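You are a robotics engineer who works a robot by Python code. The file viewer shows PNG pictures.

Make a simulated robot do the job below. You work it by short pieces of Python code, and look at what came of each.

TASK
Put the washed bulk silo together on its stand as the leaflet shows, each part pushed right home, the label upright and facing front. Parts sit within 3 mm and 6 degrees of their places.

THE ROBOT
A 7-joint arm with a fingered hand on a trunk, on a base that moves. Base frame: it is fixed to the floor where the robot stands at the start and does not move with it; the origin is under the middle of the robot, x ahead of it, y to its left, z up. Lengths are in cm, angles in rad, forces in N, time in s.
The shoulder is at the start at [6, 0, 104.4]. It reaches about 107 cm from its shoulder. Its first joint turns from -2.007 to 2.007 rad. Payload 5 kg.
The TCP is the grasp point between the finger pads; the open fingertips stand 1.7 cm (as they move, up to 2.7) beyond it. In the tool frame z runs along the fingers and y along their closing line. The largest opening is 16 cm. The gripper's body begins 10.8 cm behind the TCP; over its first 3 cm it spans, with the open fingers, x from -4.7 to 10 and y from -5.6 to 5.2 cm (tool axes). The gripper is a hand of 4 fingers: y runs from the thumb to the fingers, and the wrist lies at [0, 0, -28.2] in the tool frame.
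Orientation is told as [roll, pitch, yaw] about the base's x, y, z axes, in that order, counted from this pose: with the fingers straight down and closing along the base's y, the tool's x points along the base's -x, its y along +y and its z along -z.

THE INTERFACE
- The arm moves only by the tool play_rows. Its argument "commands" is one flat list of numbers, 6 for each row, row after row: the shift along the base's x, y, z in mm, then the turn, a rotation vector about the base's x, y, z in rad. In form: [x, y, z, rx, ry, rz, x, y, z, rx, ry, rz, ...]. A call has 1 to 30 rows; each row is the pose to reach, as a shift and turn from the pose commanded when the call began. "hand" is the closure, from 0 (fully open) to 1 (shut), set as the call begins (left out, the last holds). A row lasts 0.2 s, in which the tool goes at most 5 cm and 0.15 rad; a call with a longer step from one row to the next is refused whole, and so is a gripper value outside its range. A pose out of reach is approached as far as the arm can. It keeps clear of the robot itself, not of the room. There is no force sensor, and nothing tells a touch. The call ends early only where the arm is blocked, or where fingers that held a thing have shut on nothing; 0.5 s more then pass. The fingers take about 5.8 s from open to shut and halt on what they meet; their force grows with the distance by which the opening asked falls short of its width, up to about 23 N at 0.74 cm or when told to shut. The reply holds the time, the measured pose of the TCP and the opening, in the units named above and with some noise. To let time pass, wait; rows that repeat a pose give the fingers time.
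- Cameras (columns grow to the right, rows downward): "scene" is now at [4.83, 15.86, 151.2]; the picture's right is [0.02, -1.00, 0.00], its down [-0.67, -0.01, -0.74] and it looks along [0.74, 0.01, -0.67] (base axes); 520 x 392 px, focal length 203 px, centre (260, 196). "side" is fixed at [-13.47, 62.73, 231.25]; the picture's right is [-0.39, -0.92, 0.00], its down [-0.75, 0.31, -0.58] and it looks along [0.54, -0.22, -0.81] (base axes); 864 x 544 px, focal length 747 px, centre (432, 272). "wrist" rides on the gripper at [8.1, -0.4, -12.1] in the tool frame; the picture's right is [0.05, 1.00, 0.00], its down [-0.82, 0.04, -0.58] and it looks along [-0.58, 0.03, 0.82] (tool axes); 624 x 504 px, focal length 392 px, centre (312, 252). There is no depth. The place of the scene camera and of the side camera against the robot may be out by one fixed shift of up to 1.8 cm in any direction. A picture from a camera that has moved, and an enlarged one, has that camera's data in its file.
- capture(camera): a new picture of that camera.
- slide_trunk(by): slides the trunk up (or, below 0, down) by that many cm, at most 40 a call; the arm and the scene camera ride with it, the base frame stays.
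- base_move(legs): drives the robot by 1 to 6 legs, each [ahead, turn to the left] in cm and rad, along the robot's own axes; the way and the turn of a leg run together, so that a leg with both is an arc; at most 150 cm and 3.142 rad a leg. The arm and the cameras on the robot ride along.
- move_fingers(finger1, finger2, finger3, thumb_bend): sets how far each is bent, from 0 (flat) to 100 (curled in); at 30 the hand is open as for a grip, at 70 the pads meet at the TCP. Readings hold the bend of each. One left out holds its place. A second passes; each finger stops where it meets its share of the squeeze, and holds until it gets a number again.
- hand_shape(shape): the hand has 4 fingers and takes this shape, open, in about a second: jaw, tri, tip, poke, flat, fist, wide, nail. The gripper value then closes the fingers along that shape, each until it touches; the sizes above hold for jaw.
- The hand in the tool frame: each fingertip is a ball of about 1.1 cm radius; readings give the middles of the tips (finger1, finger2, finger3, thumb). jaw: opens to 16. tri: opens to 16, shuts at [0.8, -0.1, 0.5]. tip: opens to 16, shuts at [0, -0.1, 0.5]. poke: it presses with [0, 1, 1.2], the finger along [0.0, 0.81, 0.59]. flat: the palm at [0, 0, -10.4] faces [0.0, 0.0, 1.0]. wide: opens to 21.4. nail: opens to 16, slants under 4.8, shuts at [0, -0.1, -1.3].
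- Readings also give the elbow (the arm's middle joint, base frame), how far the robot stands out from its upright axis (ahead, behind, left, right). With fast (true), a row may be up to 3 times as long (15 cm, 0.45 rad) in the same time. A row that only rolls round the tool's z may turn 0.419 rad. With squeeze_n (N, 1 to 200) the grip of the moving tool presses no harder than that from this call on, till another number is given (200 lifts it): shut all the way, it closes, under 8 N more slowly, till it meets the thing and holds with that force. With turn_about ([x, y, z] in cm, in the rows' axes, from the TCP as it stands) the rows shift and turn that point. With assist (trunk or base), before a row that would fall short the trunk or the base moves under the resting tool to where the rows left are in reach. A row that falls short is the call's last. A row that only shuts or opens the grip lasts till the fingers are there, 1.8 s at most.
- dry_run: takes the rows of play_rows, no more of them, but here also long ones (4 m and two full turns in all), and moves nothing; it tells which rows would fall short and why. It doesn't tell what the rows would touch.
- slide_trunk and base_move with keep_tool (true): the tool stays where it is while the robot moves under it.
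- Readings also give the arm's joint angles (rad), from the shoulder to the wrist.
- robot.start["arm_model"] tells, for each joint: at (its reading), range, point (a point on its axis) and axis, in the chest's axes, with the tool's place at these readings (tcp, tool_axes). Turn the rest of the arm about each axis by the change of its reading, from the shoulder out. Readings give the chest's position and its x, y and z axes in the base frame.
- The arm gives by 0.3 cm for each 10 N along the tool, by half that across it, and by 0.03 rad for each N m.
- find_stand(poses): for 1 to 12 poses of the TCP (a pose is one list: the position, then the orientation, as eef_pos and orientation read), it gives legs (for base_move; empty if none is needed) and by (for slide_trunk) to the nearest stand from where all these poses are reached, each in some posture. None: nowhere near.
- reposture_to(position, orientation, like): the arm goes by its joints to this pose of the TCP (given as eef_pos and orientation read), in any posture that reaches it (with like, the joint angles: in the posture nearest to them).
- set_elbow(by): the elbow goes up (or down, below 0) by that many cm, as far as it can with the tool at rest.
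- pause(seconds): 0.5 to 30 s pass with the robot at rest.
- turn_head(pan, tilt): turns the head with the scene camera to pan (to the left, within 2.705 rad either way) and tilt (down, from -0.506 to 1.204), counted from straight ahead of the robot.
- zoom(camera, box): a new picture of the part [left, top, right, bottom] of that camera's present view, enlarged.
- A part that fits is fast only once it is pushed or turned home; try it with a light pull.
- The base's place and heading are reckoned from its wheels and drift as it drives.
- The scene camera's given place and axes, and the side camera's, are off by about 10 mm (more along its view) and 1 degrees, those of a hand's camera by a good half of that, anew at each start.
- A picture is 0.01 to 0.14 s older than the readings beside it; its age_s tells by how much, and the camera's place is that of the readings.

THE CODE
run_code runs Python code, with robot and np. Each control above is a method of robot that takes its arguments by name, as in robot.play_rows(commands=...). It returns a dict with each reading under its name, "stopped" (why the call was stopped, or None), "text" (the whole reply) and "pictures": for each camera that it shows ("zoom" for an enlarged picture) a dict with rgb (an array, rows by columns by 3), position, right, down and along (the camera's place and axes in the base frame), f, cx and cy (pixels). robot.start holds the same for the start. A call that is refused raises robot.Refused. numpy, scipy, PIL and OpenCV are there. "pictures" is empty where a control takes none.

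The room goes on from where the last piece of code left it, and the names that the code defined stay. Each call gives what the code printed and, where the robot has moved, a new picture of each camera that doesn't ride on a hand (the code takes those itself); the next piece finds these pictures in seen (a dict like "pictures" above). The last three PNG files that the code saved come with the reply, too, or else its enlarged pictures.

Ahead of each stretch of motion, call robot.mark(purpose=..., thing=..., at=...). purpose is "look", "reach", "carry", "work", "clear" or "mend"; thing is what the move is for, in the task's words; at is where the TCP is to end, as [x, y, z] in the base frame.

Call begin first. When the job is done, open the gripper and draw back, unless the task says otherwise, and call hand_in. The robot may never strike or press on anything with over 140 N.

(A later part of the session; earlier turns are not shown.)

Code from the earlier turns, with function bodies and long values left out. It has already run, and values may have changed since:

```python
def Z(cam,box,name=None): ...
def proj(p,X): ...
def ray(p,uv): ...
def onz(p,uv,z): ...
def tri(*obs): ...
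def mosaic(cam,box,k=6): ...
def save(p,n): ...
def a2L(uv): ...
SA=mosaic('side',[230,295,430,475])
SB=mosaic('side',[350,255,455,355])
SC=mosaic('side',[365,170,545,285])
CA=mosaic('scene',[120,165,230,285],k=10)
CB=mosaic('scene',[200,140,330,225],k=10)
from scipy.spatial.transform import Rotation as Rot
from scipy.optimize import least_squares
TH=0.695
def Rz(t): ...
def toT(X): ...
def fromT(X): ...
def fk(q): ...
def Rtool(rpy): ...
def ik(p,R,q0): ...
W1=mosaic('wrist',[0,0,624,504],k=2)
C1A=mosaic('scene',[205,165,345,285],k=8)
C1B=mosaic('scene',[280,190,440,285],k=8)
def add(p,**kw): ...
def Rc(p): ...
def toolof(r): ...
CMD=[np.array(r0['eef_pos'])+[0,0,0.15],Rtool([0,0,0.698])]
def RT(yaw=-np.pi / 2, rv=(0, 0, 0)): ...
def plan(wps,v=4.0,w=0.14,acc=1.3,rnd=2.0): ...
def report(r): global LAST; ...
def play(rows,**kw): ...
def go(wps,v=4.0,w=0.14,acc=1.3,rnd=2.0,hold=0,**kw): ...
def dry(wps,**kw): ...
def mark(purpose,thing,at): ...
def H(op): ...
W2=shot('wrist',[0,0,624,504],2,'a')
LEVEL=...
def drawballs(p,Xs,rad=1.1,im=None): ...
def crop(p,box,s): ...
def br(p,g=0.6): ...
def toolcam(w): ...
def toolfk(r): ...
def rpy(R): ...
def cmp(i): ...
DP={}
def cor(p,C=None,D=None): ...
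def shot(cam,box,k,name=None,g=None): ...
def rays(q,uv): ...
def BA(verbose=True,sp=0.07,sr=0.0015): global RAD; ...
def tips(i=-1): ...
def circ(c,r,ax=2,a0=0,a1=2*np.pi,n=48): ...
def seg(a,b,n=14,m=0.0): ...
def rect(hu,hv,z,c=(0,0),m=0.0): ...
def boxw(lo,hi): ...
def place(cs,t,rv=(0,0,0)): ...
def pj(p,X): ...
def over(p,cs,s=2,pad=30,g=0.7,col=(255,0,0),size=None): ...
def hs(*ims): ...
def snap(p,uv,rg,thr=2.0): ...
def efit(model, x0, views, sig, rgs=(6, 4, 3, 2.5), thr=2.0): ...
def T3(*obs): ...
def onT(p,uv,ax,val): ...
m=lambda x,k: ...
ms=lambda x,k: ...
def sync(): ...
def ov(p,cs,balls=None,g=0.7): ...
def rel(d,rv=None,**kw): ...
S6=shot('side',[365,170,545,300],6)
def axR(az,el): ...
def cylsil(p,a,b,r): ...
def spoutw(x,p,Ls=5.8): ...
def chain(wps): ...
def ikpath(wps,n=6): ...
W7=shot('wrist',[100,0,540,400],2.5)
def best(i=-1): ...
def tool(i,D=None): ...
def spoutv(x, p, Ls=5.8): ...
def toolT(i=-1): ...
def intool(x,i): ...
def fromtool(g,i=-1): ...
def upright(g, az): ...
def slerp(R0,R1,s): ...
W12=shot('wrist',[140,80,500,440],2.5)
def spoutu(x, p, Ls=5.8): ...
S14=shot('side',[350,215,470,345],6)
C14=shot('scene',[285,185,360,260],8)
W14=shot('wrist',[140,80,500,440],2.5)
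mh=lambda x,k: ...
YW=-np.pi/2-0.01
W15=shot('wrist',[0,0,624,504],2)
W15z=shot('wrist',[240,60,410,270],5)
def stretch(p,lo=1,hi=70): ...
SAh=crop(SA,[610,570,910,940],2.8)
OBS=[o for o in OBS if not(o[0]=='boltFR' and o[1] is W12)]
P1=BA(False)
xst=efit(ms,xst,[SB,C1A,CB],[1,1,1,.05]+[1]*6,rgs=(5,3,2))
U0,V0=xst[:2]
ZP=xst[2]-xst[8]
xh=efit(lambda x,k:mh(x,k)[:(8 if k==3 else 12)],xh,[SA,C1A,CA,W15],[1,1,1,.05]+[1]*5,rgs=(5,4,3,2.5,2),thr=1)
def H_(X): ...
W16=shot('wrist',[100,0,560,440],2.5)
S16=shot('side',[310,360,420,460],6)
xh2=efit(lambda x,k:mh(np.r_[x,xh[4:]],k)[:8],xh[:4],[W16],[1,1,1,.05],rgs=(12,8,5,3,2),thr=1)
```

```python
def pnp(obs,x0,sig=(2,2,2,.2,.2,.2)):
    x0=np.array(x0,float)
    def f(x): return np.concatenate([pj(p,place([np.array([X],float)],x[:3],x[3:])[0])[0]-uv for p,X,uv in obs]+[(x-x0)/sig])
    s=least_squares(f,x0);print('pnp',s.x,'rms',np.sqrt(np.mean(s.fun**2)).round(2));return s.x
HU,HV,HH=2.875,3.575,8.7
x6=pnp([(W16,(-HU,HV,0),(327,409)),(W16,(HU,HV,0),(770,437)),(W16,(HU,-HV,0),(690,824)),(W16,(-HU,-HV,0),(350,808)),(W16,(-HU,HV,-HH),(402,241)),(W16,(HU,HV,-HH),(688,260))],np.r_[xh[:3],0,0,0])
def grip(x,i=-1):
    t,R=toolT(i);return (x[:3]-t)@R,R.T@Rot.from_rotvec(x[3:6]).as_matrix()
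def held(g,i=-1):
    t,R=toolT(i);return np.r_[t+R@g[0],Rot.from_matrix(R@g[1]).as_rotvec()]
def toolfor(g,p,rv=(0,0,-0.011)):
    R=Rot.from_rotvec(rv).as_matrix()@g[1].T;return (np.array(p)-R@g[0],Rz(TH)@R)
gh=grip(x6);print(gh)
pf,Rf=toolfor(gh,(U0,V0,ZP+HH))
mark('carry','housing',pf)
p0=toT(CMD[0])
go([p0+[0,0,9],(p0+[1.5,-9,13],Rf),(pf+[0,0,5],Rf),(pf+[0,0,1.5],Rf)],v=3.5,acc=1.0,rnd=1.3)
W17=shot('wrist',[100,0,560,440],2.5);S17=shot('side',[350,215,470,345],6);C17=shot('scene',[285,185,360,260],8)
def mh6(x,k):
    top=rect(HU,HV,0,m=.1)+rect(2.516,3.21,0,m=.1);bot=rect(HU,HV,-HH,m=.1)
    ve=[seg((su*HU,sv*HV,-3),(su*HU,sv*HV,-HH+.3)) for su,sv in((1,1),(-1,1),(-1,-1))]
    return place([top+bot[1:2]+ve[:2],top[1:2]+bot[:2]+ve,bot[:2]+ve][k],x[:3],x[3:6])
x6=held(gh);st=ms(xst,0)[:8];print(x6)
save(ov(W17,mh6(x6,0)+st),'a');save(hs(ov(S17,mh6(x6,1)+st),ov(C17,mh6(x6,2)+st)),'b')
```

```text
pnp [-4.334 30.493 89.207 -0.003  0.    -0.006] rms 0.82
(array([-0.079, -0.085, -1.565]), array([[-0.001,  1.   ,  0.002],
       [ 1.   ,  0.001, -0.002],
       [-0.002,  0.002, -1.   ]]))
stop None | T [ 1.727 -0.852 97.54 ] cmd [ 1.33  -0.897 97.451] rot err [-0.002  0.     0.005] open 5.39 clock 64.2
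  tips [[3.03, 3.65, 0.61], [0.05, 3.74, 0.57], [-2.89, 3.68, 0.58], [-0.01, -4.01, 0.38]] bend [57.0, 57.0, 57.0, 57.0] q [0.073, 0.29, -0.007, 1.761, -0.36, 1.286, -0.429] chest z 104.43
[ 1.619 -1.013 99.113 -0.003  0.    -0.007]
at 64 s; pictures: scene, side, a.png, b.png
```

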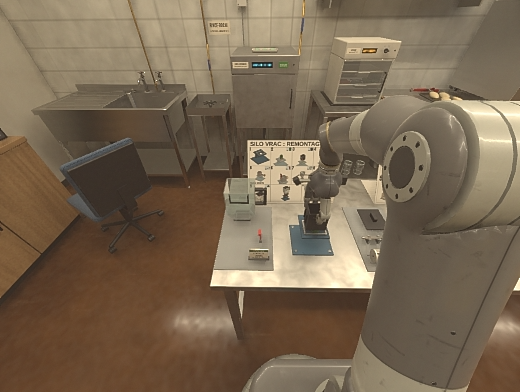

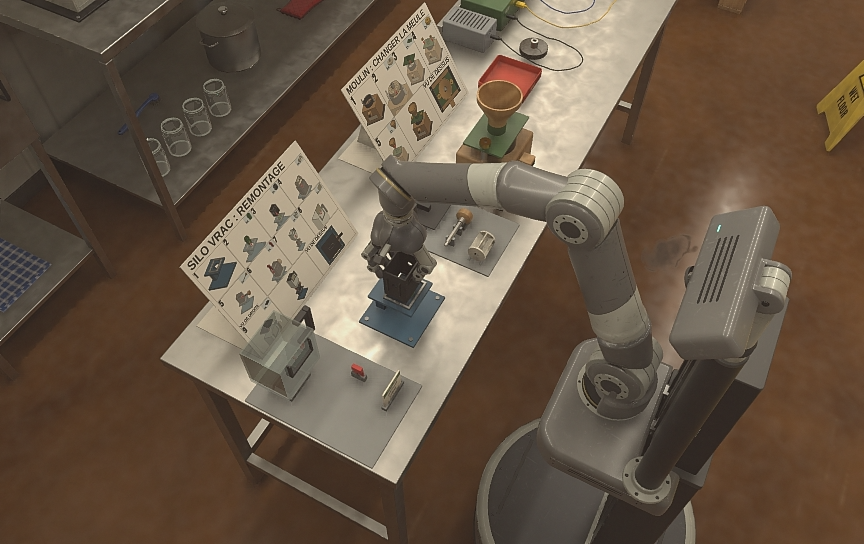

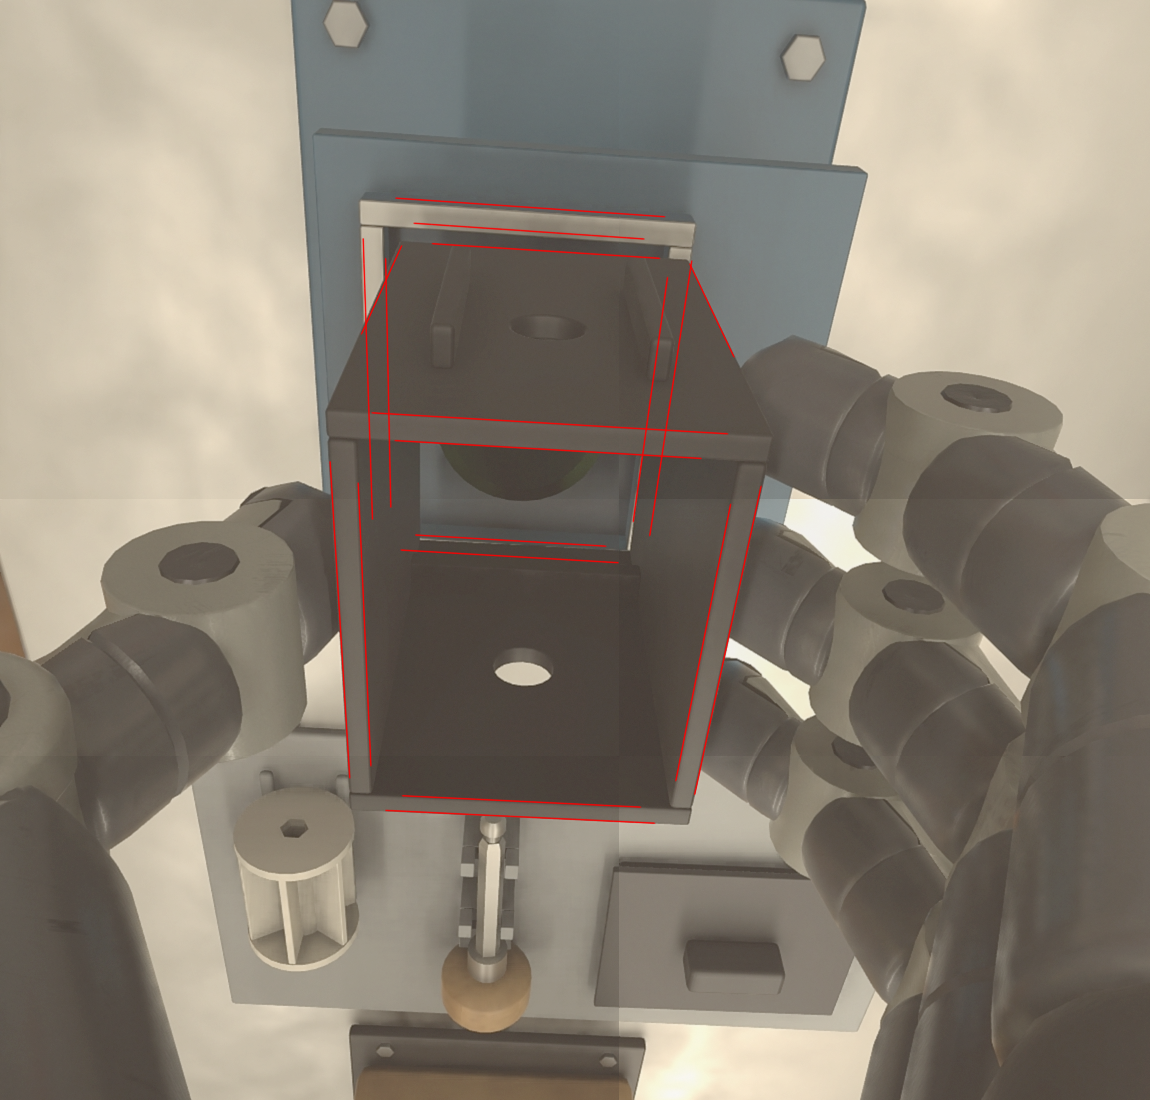

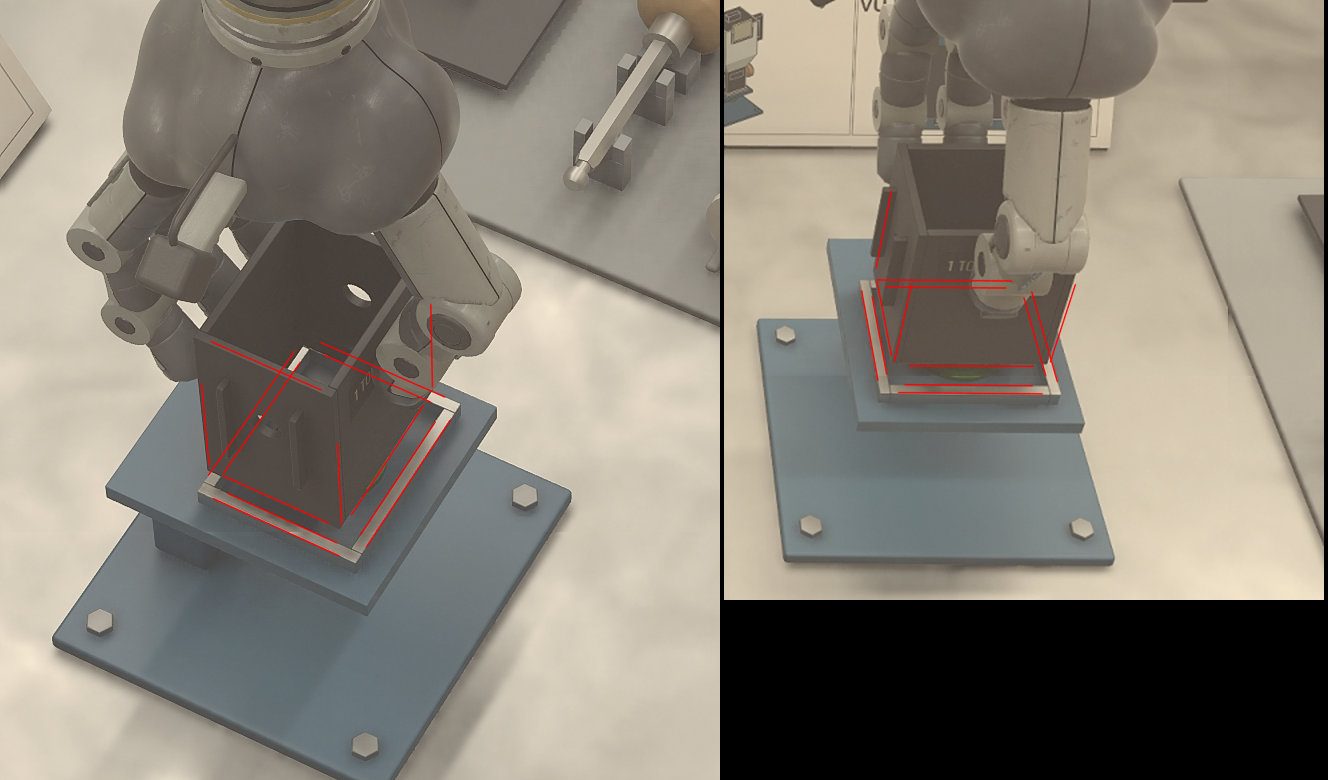

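```python
def fixpose(p,curves=None,**pts):
    i=p['i'];DP.pop(i,None)
    def f(d): return np.concatenate([proj(cor(p,None,{i:d}),P1[k])-uv for k,uv in pts.items()]+[d/np.r_[[.1]*3,[.0015]*3]])
    s=least_squares(f,np.zeros(6),x_scale=np.r_[[.1]*3,[.0015]*3]);DP[i]=s.x
    if curves:
        for rg in(5,3,2):
            E=[snap(p,pj(p,c),rg,3) for c in curves]
            def g(d):
                q=cor(p,None,{i:d});return np.concatenate([f(d)]+[0.5*((proj(q,fromT(c))-e[0])*e[1]).sum(1)[e[2]] for c,e in zip(curves,E)])
            s=least_squares(g,DP[i],x_scale=np.r_[[.1]*3,[.0015]*3],loss='soft_l1');DP[i]=s.x
    print('pose fix',s.x,'rms',np.sqrt(np.mean(s.fun**2)).round(2))
fixpose(W17,[st[1],st[5]],boltFL=(346,24),boltBL=(803,58),plFL=(314,134),plBL=(867,173),rimFL=(361,200),rimBL=(694,222),mbF=(385,1052),mbB=(608,1062))
x6=held(gh);print(x6)
print('side+scene only');x6b=efit(lambda x,k:mh6(x,k+1),x6,[S17,C17],[1,1,1,.003,.003,.01],rgs=(4,3,2),thr=2)
print('rim in scene');efit(lambda x,k:ms(np.r_[x,xst[2:]],0)[:2],xst[:2],[C17],[1,1],rgs=(3,2))
def correct(x,g,p,rv=(0,0,-0.011)):
    # commanded pose that takes the held thing from its measured pose x to (p, rv)
    t1,R1=toolfor(g,x[:3],x[3:6]);t2,R2=toolfor(g,p,rv)
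    return (toT(CMD[0])+t2-t1,R2@R1.T@CMD[1])
go([correct(x6,gh,(U0,V0,ZP+HH+1.05))],v=0.5)
W18=shot('wrist',[100,0,560,440],2.5);S18=shot('side',[350,215,470,345],6);C18=shot('scene',[285,185,360,260],8)
fixpose(W18,[st[1],st[5]]+place([seg((-3.445,3.3,0),(-3.445,4.1,0)),seg((3.445,3.6,0),(3.445,4.1,0))],xst[:3],(0,0,xst[3])))
x6=held(gh);print(x6,x6[:2]-[U0,V0])
x6b=efit(lambda x,k:mh6(x,k+1),x6,[S18,C18],[1,1,1,.003,.003,.01],rgs=(3,2),thr=2)
save(br(W18)[100:450,250:850].repeat(2,0).repeat(2,1),'a');save(hs(br(crop(S18,[170,350,490,590],3)),br(crop(C18,[110,250,370,430],3))),'b')
```

```text
pose fix [-0.053  0.062 -0.004 -0.     0.    -0.   ] rms 0.76
[ 1.619 -0.931 99.109 -0.004  0.001 -0.007]
side+scene only
fit [ 1.662 -0.859 99.195 -0.008  0.001 -0.007] [(53, 0.15), (55, 0.23)]
rim in scene
fit [ 1.177 -0.973] [(28, 0.02)]
stop None | T [ 1.424 -0.965 96.97 ] cmd [ 0.959 -0.937 96.908] rot err [-0.     0.002 -0.002] open 5.39 clock 65.0
  tips [[3.03, 3.65, 0.61], [0.05, 3.74, 0.57], [-2.89, 3.68, 0.58], [-0.01, -4.01, 0.38]] bend [57.0, 57.0, 57.0, 57.0] q [0.079, 0.286, -0.007, 1.78, -0.344, 1.271, -0.428] chest z 104.43
pose fix [-0.048  0.035  0.009  0.     0.     0.   ] rms 0.12
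[ 1.241 -1.009 98.599  0.004  0.002 -0.016] [-0.006 -0.032]
fit [ 1.281 -0.972 98.638 -0.001  0.003 -0.014] [(53, 0.14), (53, 0.21)]
at 65 s; pictures: scene, side, a.png, b.png
```

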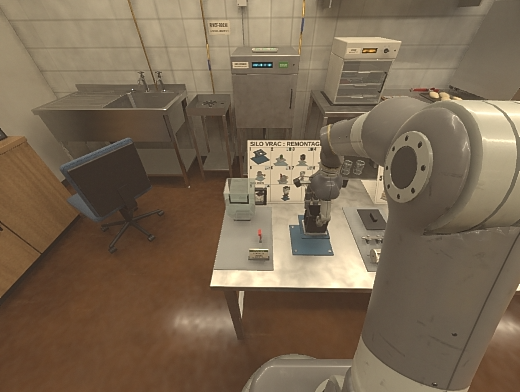

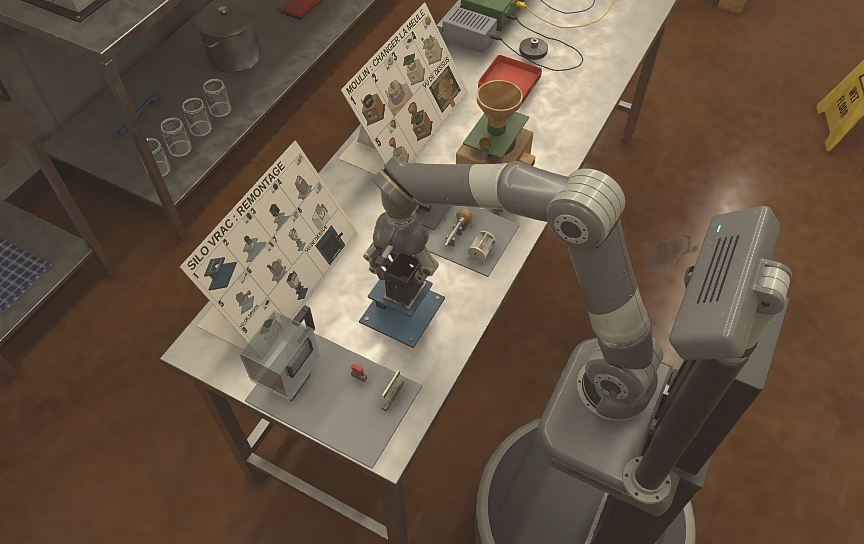

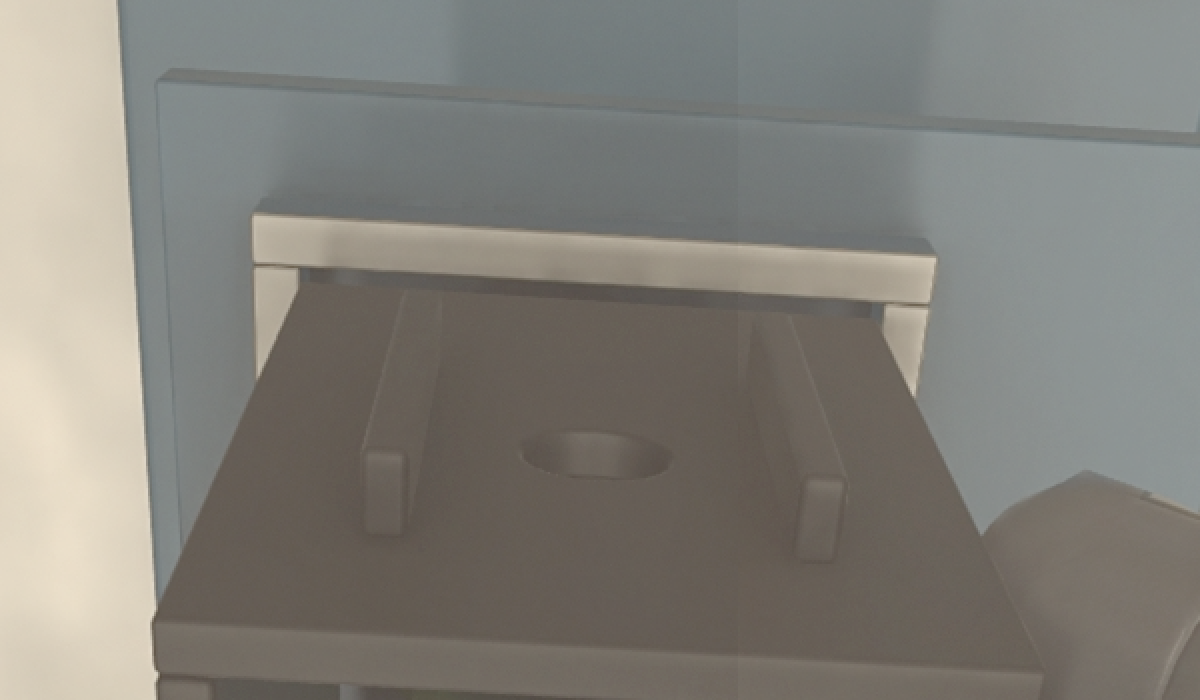

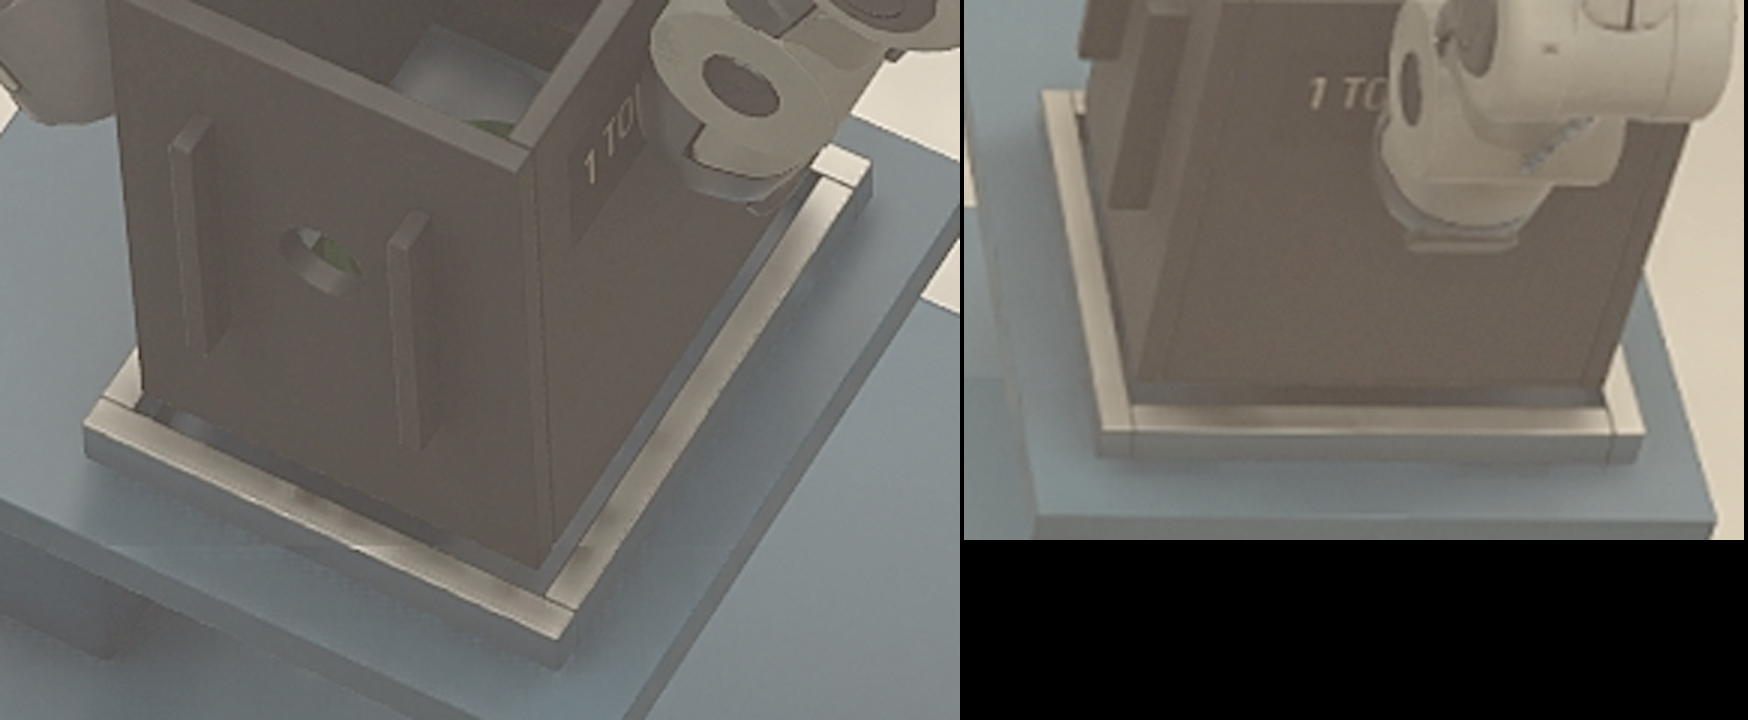

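```python
rel((0,0,-1.45),v=0.4,hold=1)
W19=shot('wrist',[100,0,560,440],2.5);S19=shot('side',[350,215,470,345],6);C19=shot('scene',[285,185,360,260],8)
x6=held(gh);print(x6,ZP+HH)
x6b=efit(lambda x,k:place(rect(HU,HV,0,m=.1)[:2]+[seg((su*HU,sv*HV,-.5),(su*HU,sv*HV,-7)) for su,sv in((1,1),(-1,1),(-1,-1))],x[:3],x[3:]),x6,[S19,C19],[1,1,1,.01,.01,.01],rgs=(3,2),thr=2)
save(hs(ov(W19,mh6(x6,0)+st)[100:900,200:900],br(crop(S19,[170,300,490,590],2.5))),'a')
```

```text
stop None | T [ 1.255 -0.902 95.75 ] cmd [ 0.959 -0.937 95.458] rot err [-0.    -0.002 -0.   ] open 5.4 clock 66.0
  tips [[3.03, 3.65, 0.61], [0.05, 3.74, 0.57], [-2.89, 3.68, 0.58], [-0.04, -3.89, 0.39]] bend [57.0, 57.0, 57.0, 57.0] q [0.079, 0.297, -0.007, 1.801, -0.33, 1.227, -0.414] chest z 104.45
[ 1.171 -1.048 97.322  0.003 -0.002 -0.015] 97.51565924754208
fit [ 1.289 -1.02  97.323  0.003  0.003 -0.018] [(45, 0.08), (44, 0.23)]
at 66 s; pictures: scene, side, a.png
```

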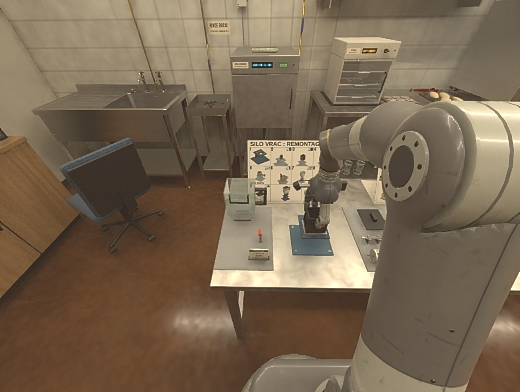

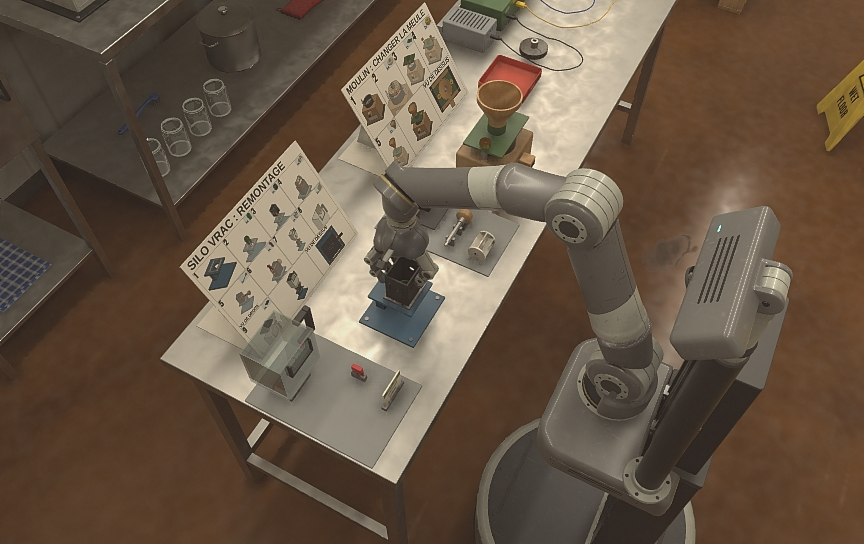

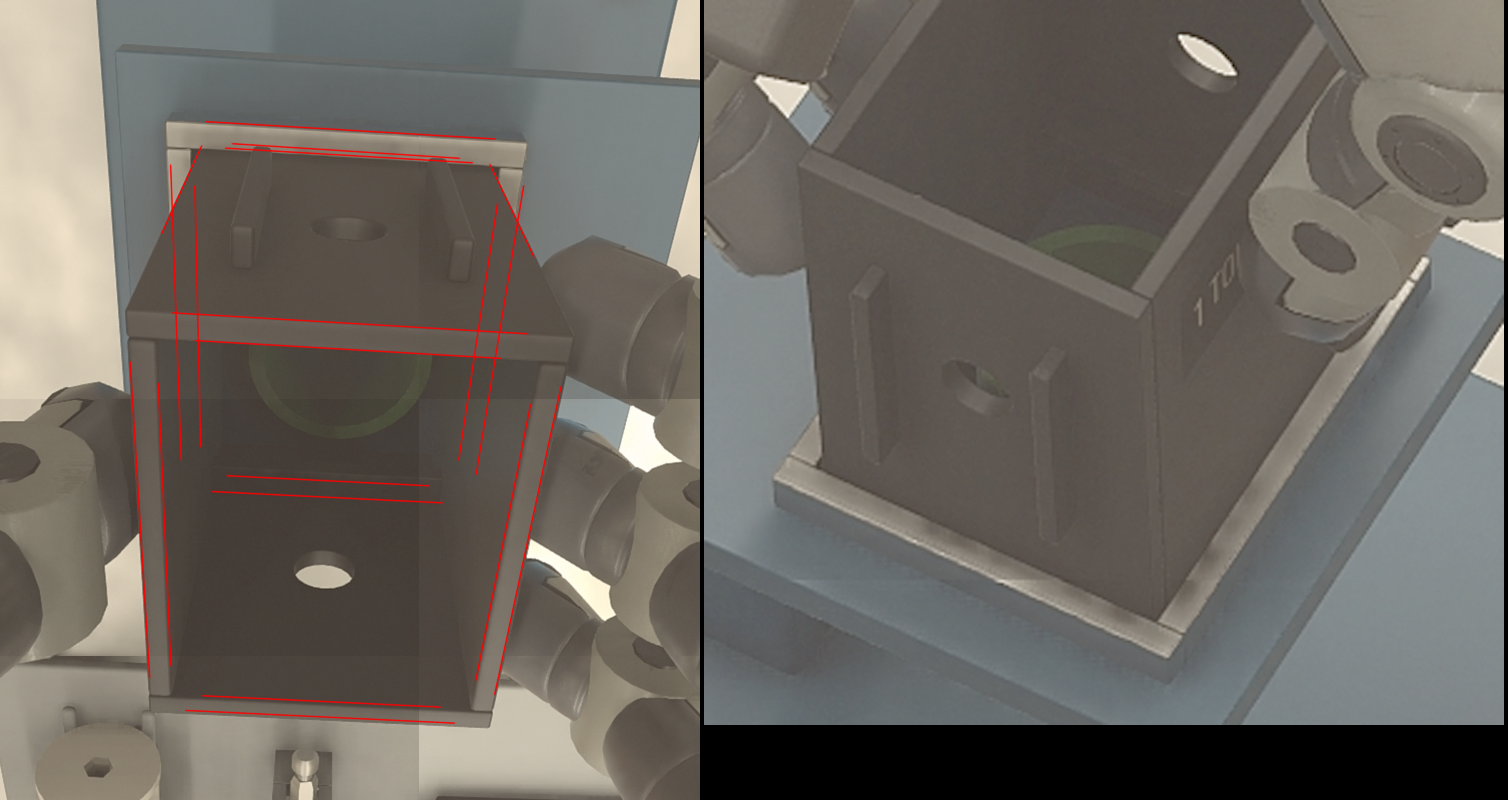

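```python
mark('work','housing',toT(CMD[0]))
def hpose(x0):
    S=shot('side',[370,235,440,320],6);C=shot('scene',[295,195,340,245],8)
    return efit(lambda x,k:place(rect(HU,HV,0,m=.1)[:2]+[seg((su*HU,sv*HV,-.5),(su*HU,sv*HV,-7)) for su,sv in((1,1),(-1,1),(-1,-1))],x[:3],x[3:]),x0,[S,C],[1,1,1,.01,.01,.01],rgs=(5,3,2),thr=2)
rel((0,0,-0.35),v=0.3,hold=1);xa=hpose(x6b)
rel((0,0,0.75),v=0.4);xb=hpose(x6b+[0,0,.1,0,0,0])
save(shot('wrist',[200,100,450,380],2),'a')
```

```text
stop None | T [ 1.284 -0.899 95.71 ] cmd [ 0.959 -0.937 95.108] rot err [ 0.001 -0.004 -0.001] open 5.42 clock 66.7
  tips [[3.03, 3.65, 0.61], [0.05, 3.74, 0.57], [-2.89, 3.68, 0.58], [-0.03, -3.97, 0.41]] bend [57.0, 57.0, 57.0, 56.0] q [0.077, 0.298, -0.007, 1.799, -0.33, 1.225, -0.41] chest z 104.4
fit [ 1.29  -1.001 97.37   0.001  0.004 -0.017] [(44, 0.05), (42, 0.26)]
stop None | T [ 1.255 -0.902 95.8  ] cmd [ 0.959 -0.937 95.858] rot err [ 0.001 -0.002 -0.001] open 5.42 clock 67.5
  tips [[3.03, 3.65, 0.61], [0.05, 3.74, 0.57], [-2.89, 3.68, 0.58], [-0.03, -3.97, 0.41]] bend [57.0, 57.0, 57.0, 57.0] q [0.079, 0.295, -0.007, 1.799, -0.332, 1.232, -0.414] chest z 104.5
fit [ 1.285 -0.997 97.365  0.002  0.004 -0.017] [(45, 0.04), (45, 0.27)]
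at 68 s; pictures: scene, side, a.png
```

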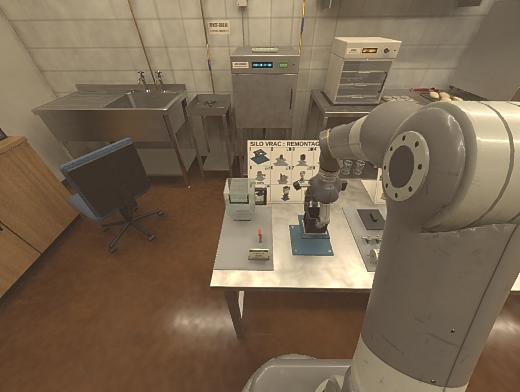

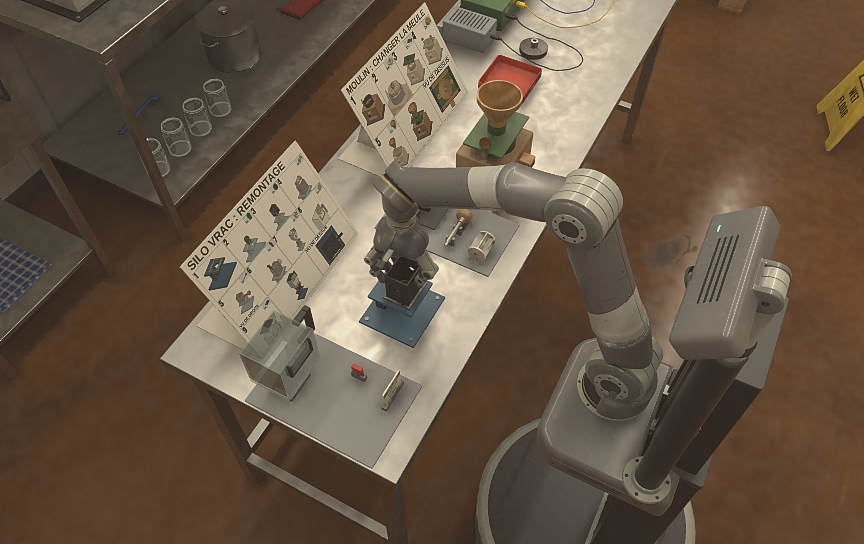

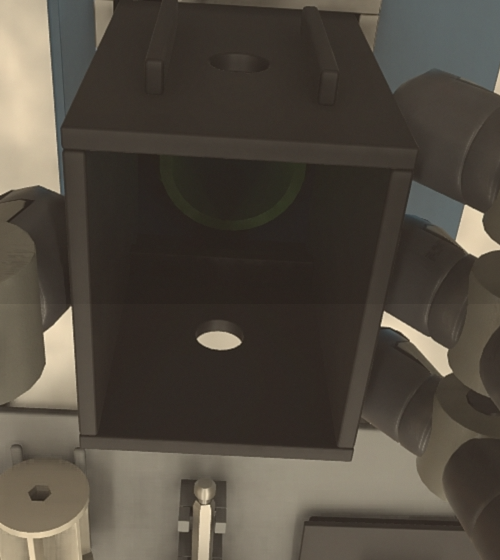

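```python
rel((0,0,0.25),v=0.3);xb=hpose(x6b+[0,0,.15,0,0,0])
# rotor and axle from the stored views
def rotw(x,p):
    # x: centre, yaw, radius, half length, disc thickness, roll
    o=(toT(cor(p)['position'])-x[:3]);a=np.arctan2(o[2],o[0]);s=1 if o[1]>0 else -1;r,hl,th=x[4:7]
    cs=[circ((0,hl,0),r,1,a-1.3,a+1.3,20),circ((0,hl-th,0),r,1,a-1.3,a+1.3,20),circ((0,-hl,0),r,1,a-1.3,a+1.3,20),circ((0,-hl+th,0),r,1,a-1.3,a+1.3,20)]
    if o[1]>hl+3: cs.append(circ((0,hl,0),r,1,a+1.5,a+4.8,30))
    cs+=place([seg((k*x[8],-hl+.6,x[9]),(k*x[8],hl-.6,x[9])) for k in(1,-1)],(0,0,0),(0,x[7],0))
    return place(cs,x[:3],(0,0,x[3]))
VR=[S6,C1B,W1,W2,W17]
xr=efit(lambda x,k:rotw(x,VR[k]),[-7.03,-25.45,83.1,-.011,2.42,3.05,.35,0,.15,2.35],VR,[1,1,1,.05,.3,.3,.1,.1,.1,.2],rgs=(4,3,2,2))
save(hs(*[over(p,rotw(xr,p),size=450) for p in VR[:3]+VR[4:]]),'a')
```

```text
stop None | T [ 1.432 -0.893 95.85 ] cmd [ 0.959 -0.937 96.108] rot err [ 0.001  0.003 -0.003] open 5.4 clock 68.2
  tips [[2.97, 3.68, 0.78], [0.05, 3.74, 0.57], [-2.89, 3.68, 0.58], [-0.03, -3.97, 0.41]] bend [57.0, 57.0, 57.0, 57.0] q [0.077, 0.297, -0.007, 1.796, -0.333, 1.237, -0.414] chest z 104.5
fit [ 1.297 -1.01  97.353  0.001  0.003 -0.017] [(45, 0.13), (42, 0.32)]
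fit [ -7.065 -25.425  83.004  -0.011   2.385   3.056   0.416  -0.018   0.141   2.393] [(122, 0.25), (131, 0.25), (108, 0.25), (50, 0.24), (122, 0.25)]
at 68 s; pictures: scene, side, a.png
```

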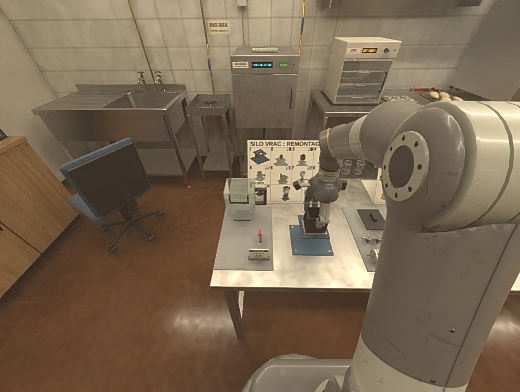

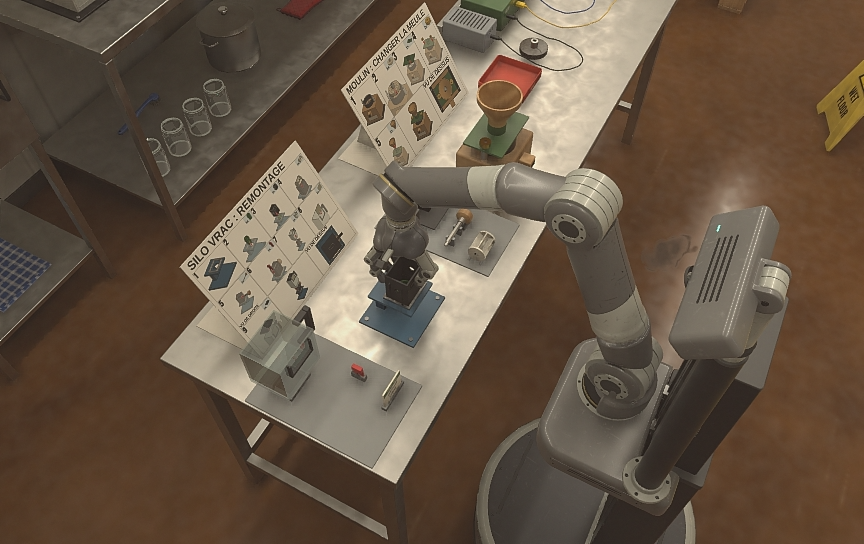

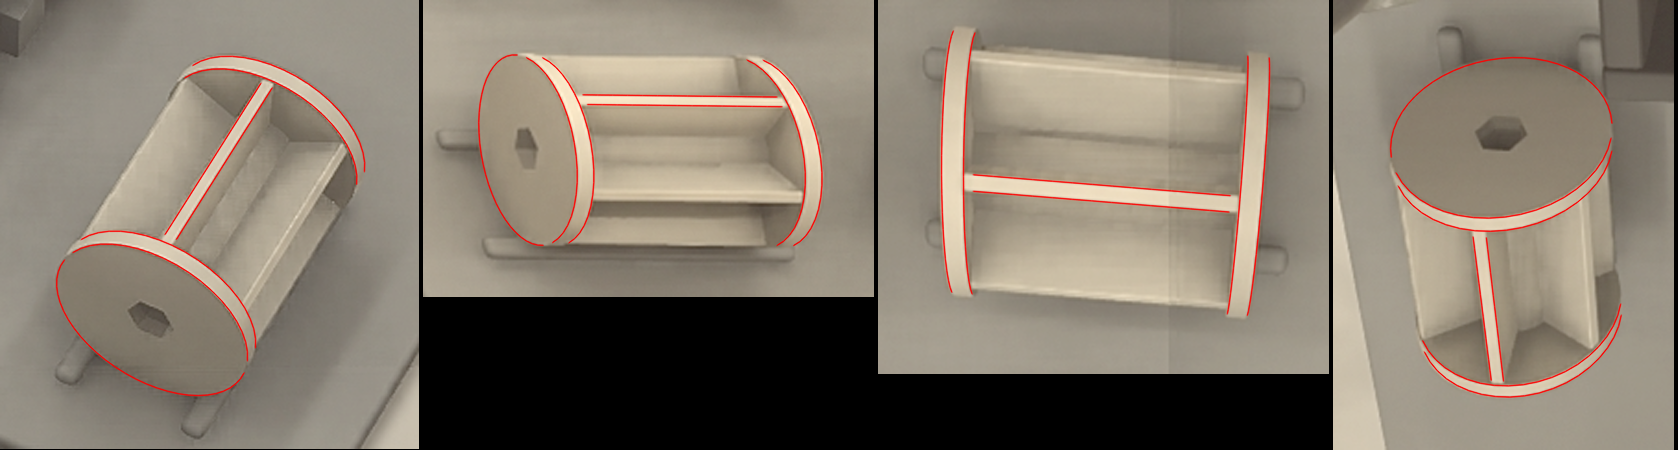

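```python
xs0=efit(lambda x,k:ms(np.r_[x[:2],xst[2],x[2],xst[4:]],0),[U0,V0,-.011],[SB],[1,1,.1],rgs=(3,2))
xs1=efit(lambda x,k:[circ((x[0],x[1],ZP+1.7),1.585),circ((x[0],x[1],ZP+1.7),1.89)],[U0,V0],[S14],[1,1],rgs=(3,2))
xs2=efit(lambda x,k:[circ((x[0],x[1],x[2]),1.585),circ((x[0],x[1],x[2]),1.89)],[U0,V0,ZP+1.7],[S14,C14,W14],[1,1,1],rgs=(3,2));print(ZP)
S20=shot('side',[370,235,440,320],6)
efit(lambda x,k:place(rect(HU,HV,0,m=.1)[:3]+[seg((su*HU,sv*HV,-.5),(su*HU,sv*HV,-7)) for su,sv in((1,1),(-1,1))],[x[0],x[1],97.36],[0,0,x[2]]),[U0,V0,-.011],[S20],[1,1,.1],rgs=(3,2))
mark('clear','housing',toT(CMD[0])+[0,0,7])
rel((0,0,-0.3),v=0.3,hand=H(7.6),hold=3)
save(hs(br(crop(SC,[455,215,665,475],4)),br(crop(W1,[395,205,690,330],3.5))),'a')
save(hs(br(crop(W7,[760,0,1100,260],2.5)),br(crop(W17,[430,800,550,1040],3)),br(crop(W2,[780,0,960,310],2.5))),'b')
save(br(crop(C1B,[640,330,930,440],5)),'c')
```

```text
fit [ 1.249 -0.974 -0.011] [(160, 0.01)]
fit [ 1.316 -1.062] [(71, 0.26)]
fit [ 1.283 -1.056 90.487] [(65, 0.49), (69, 0.66), (36, 0.78)]
88.81565924754207
fit [ 1.277 -1.003 -0.02 ] [(54, 0.16)]
stop None | T [ 1.364 -0.771 95.97 ] cmd [ 0.959 -0.937 95.808] rot err [ 0.002  0.002 -0.001] open 7.52 clock 69.4
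  tips [[2.99, 4.85, 0.67], [-0.02, 4.83, 0.6], [-3.01, 4.73, 0.61], [-0.07, -5.12, 0.53]] bend [51.0, 51.0, 51.0, 51.0] q [0.077, 0.298, -0.007, 1.794, -0.333, 1.237, -0.414] chest z 104.52
at 69 s; pictures: scene, side, a.png, b.png, c.png
```

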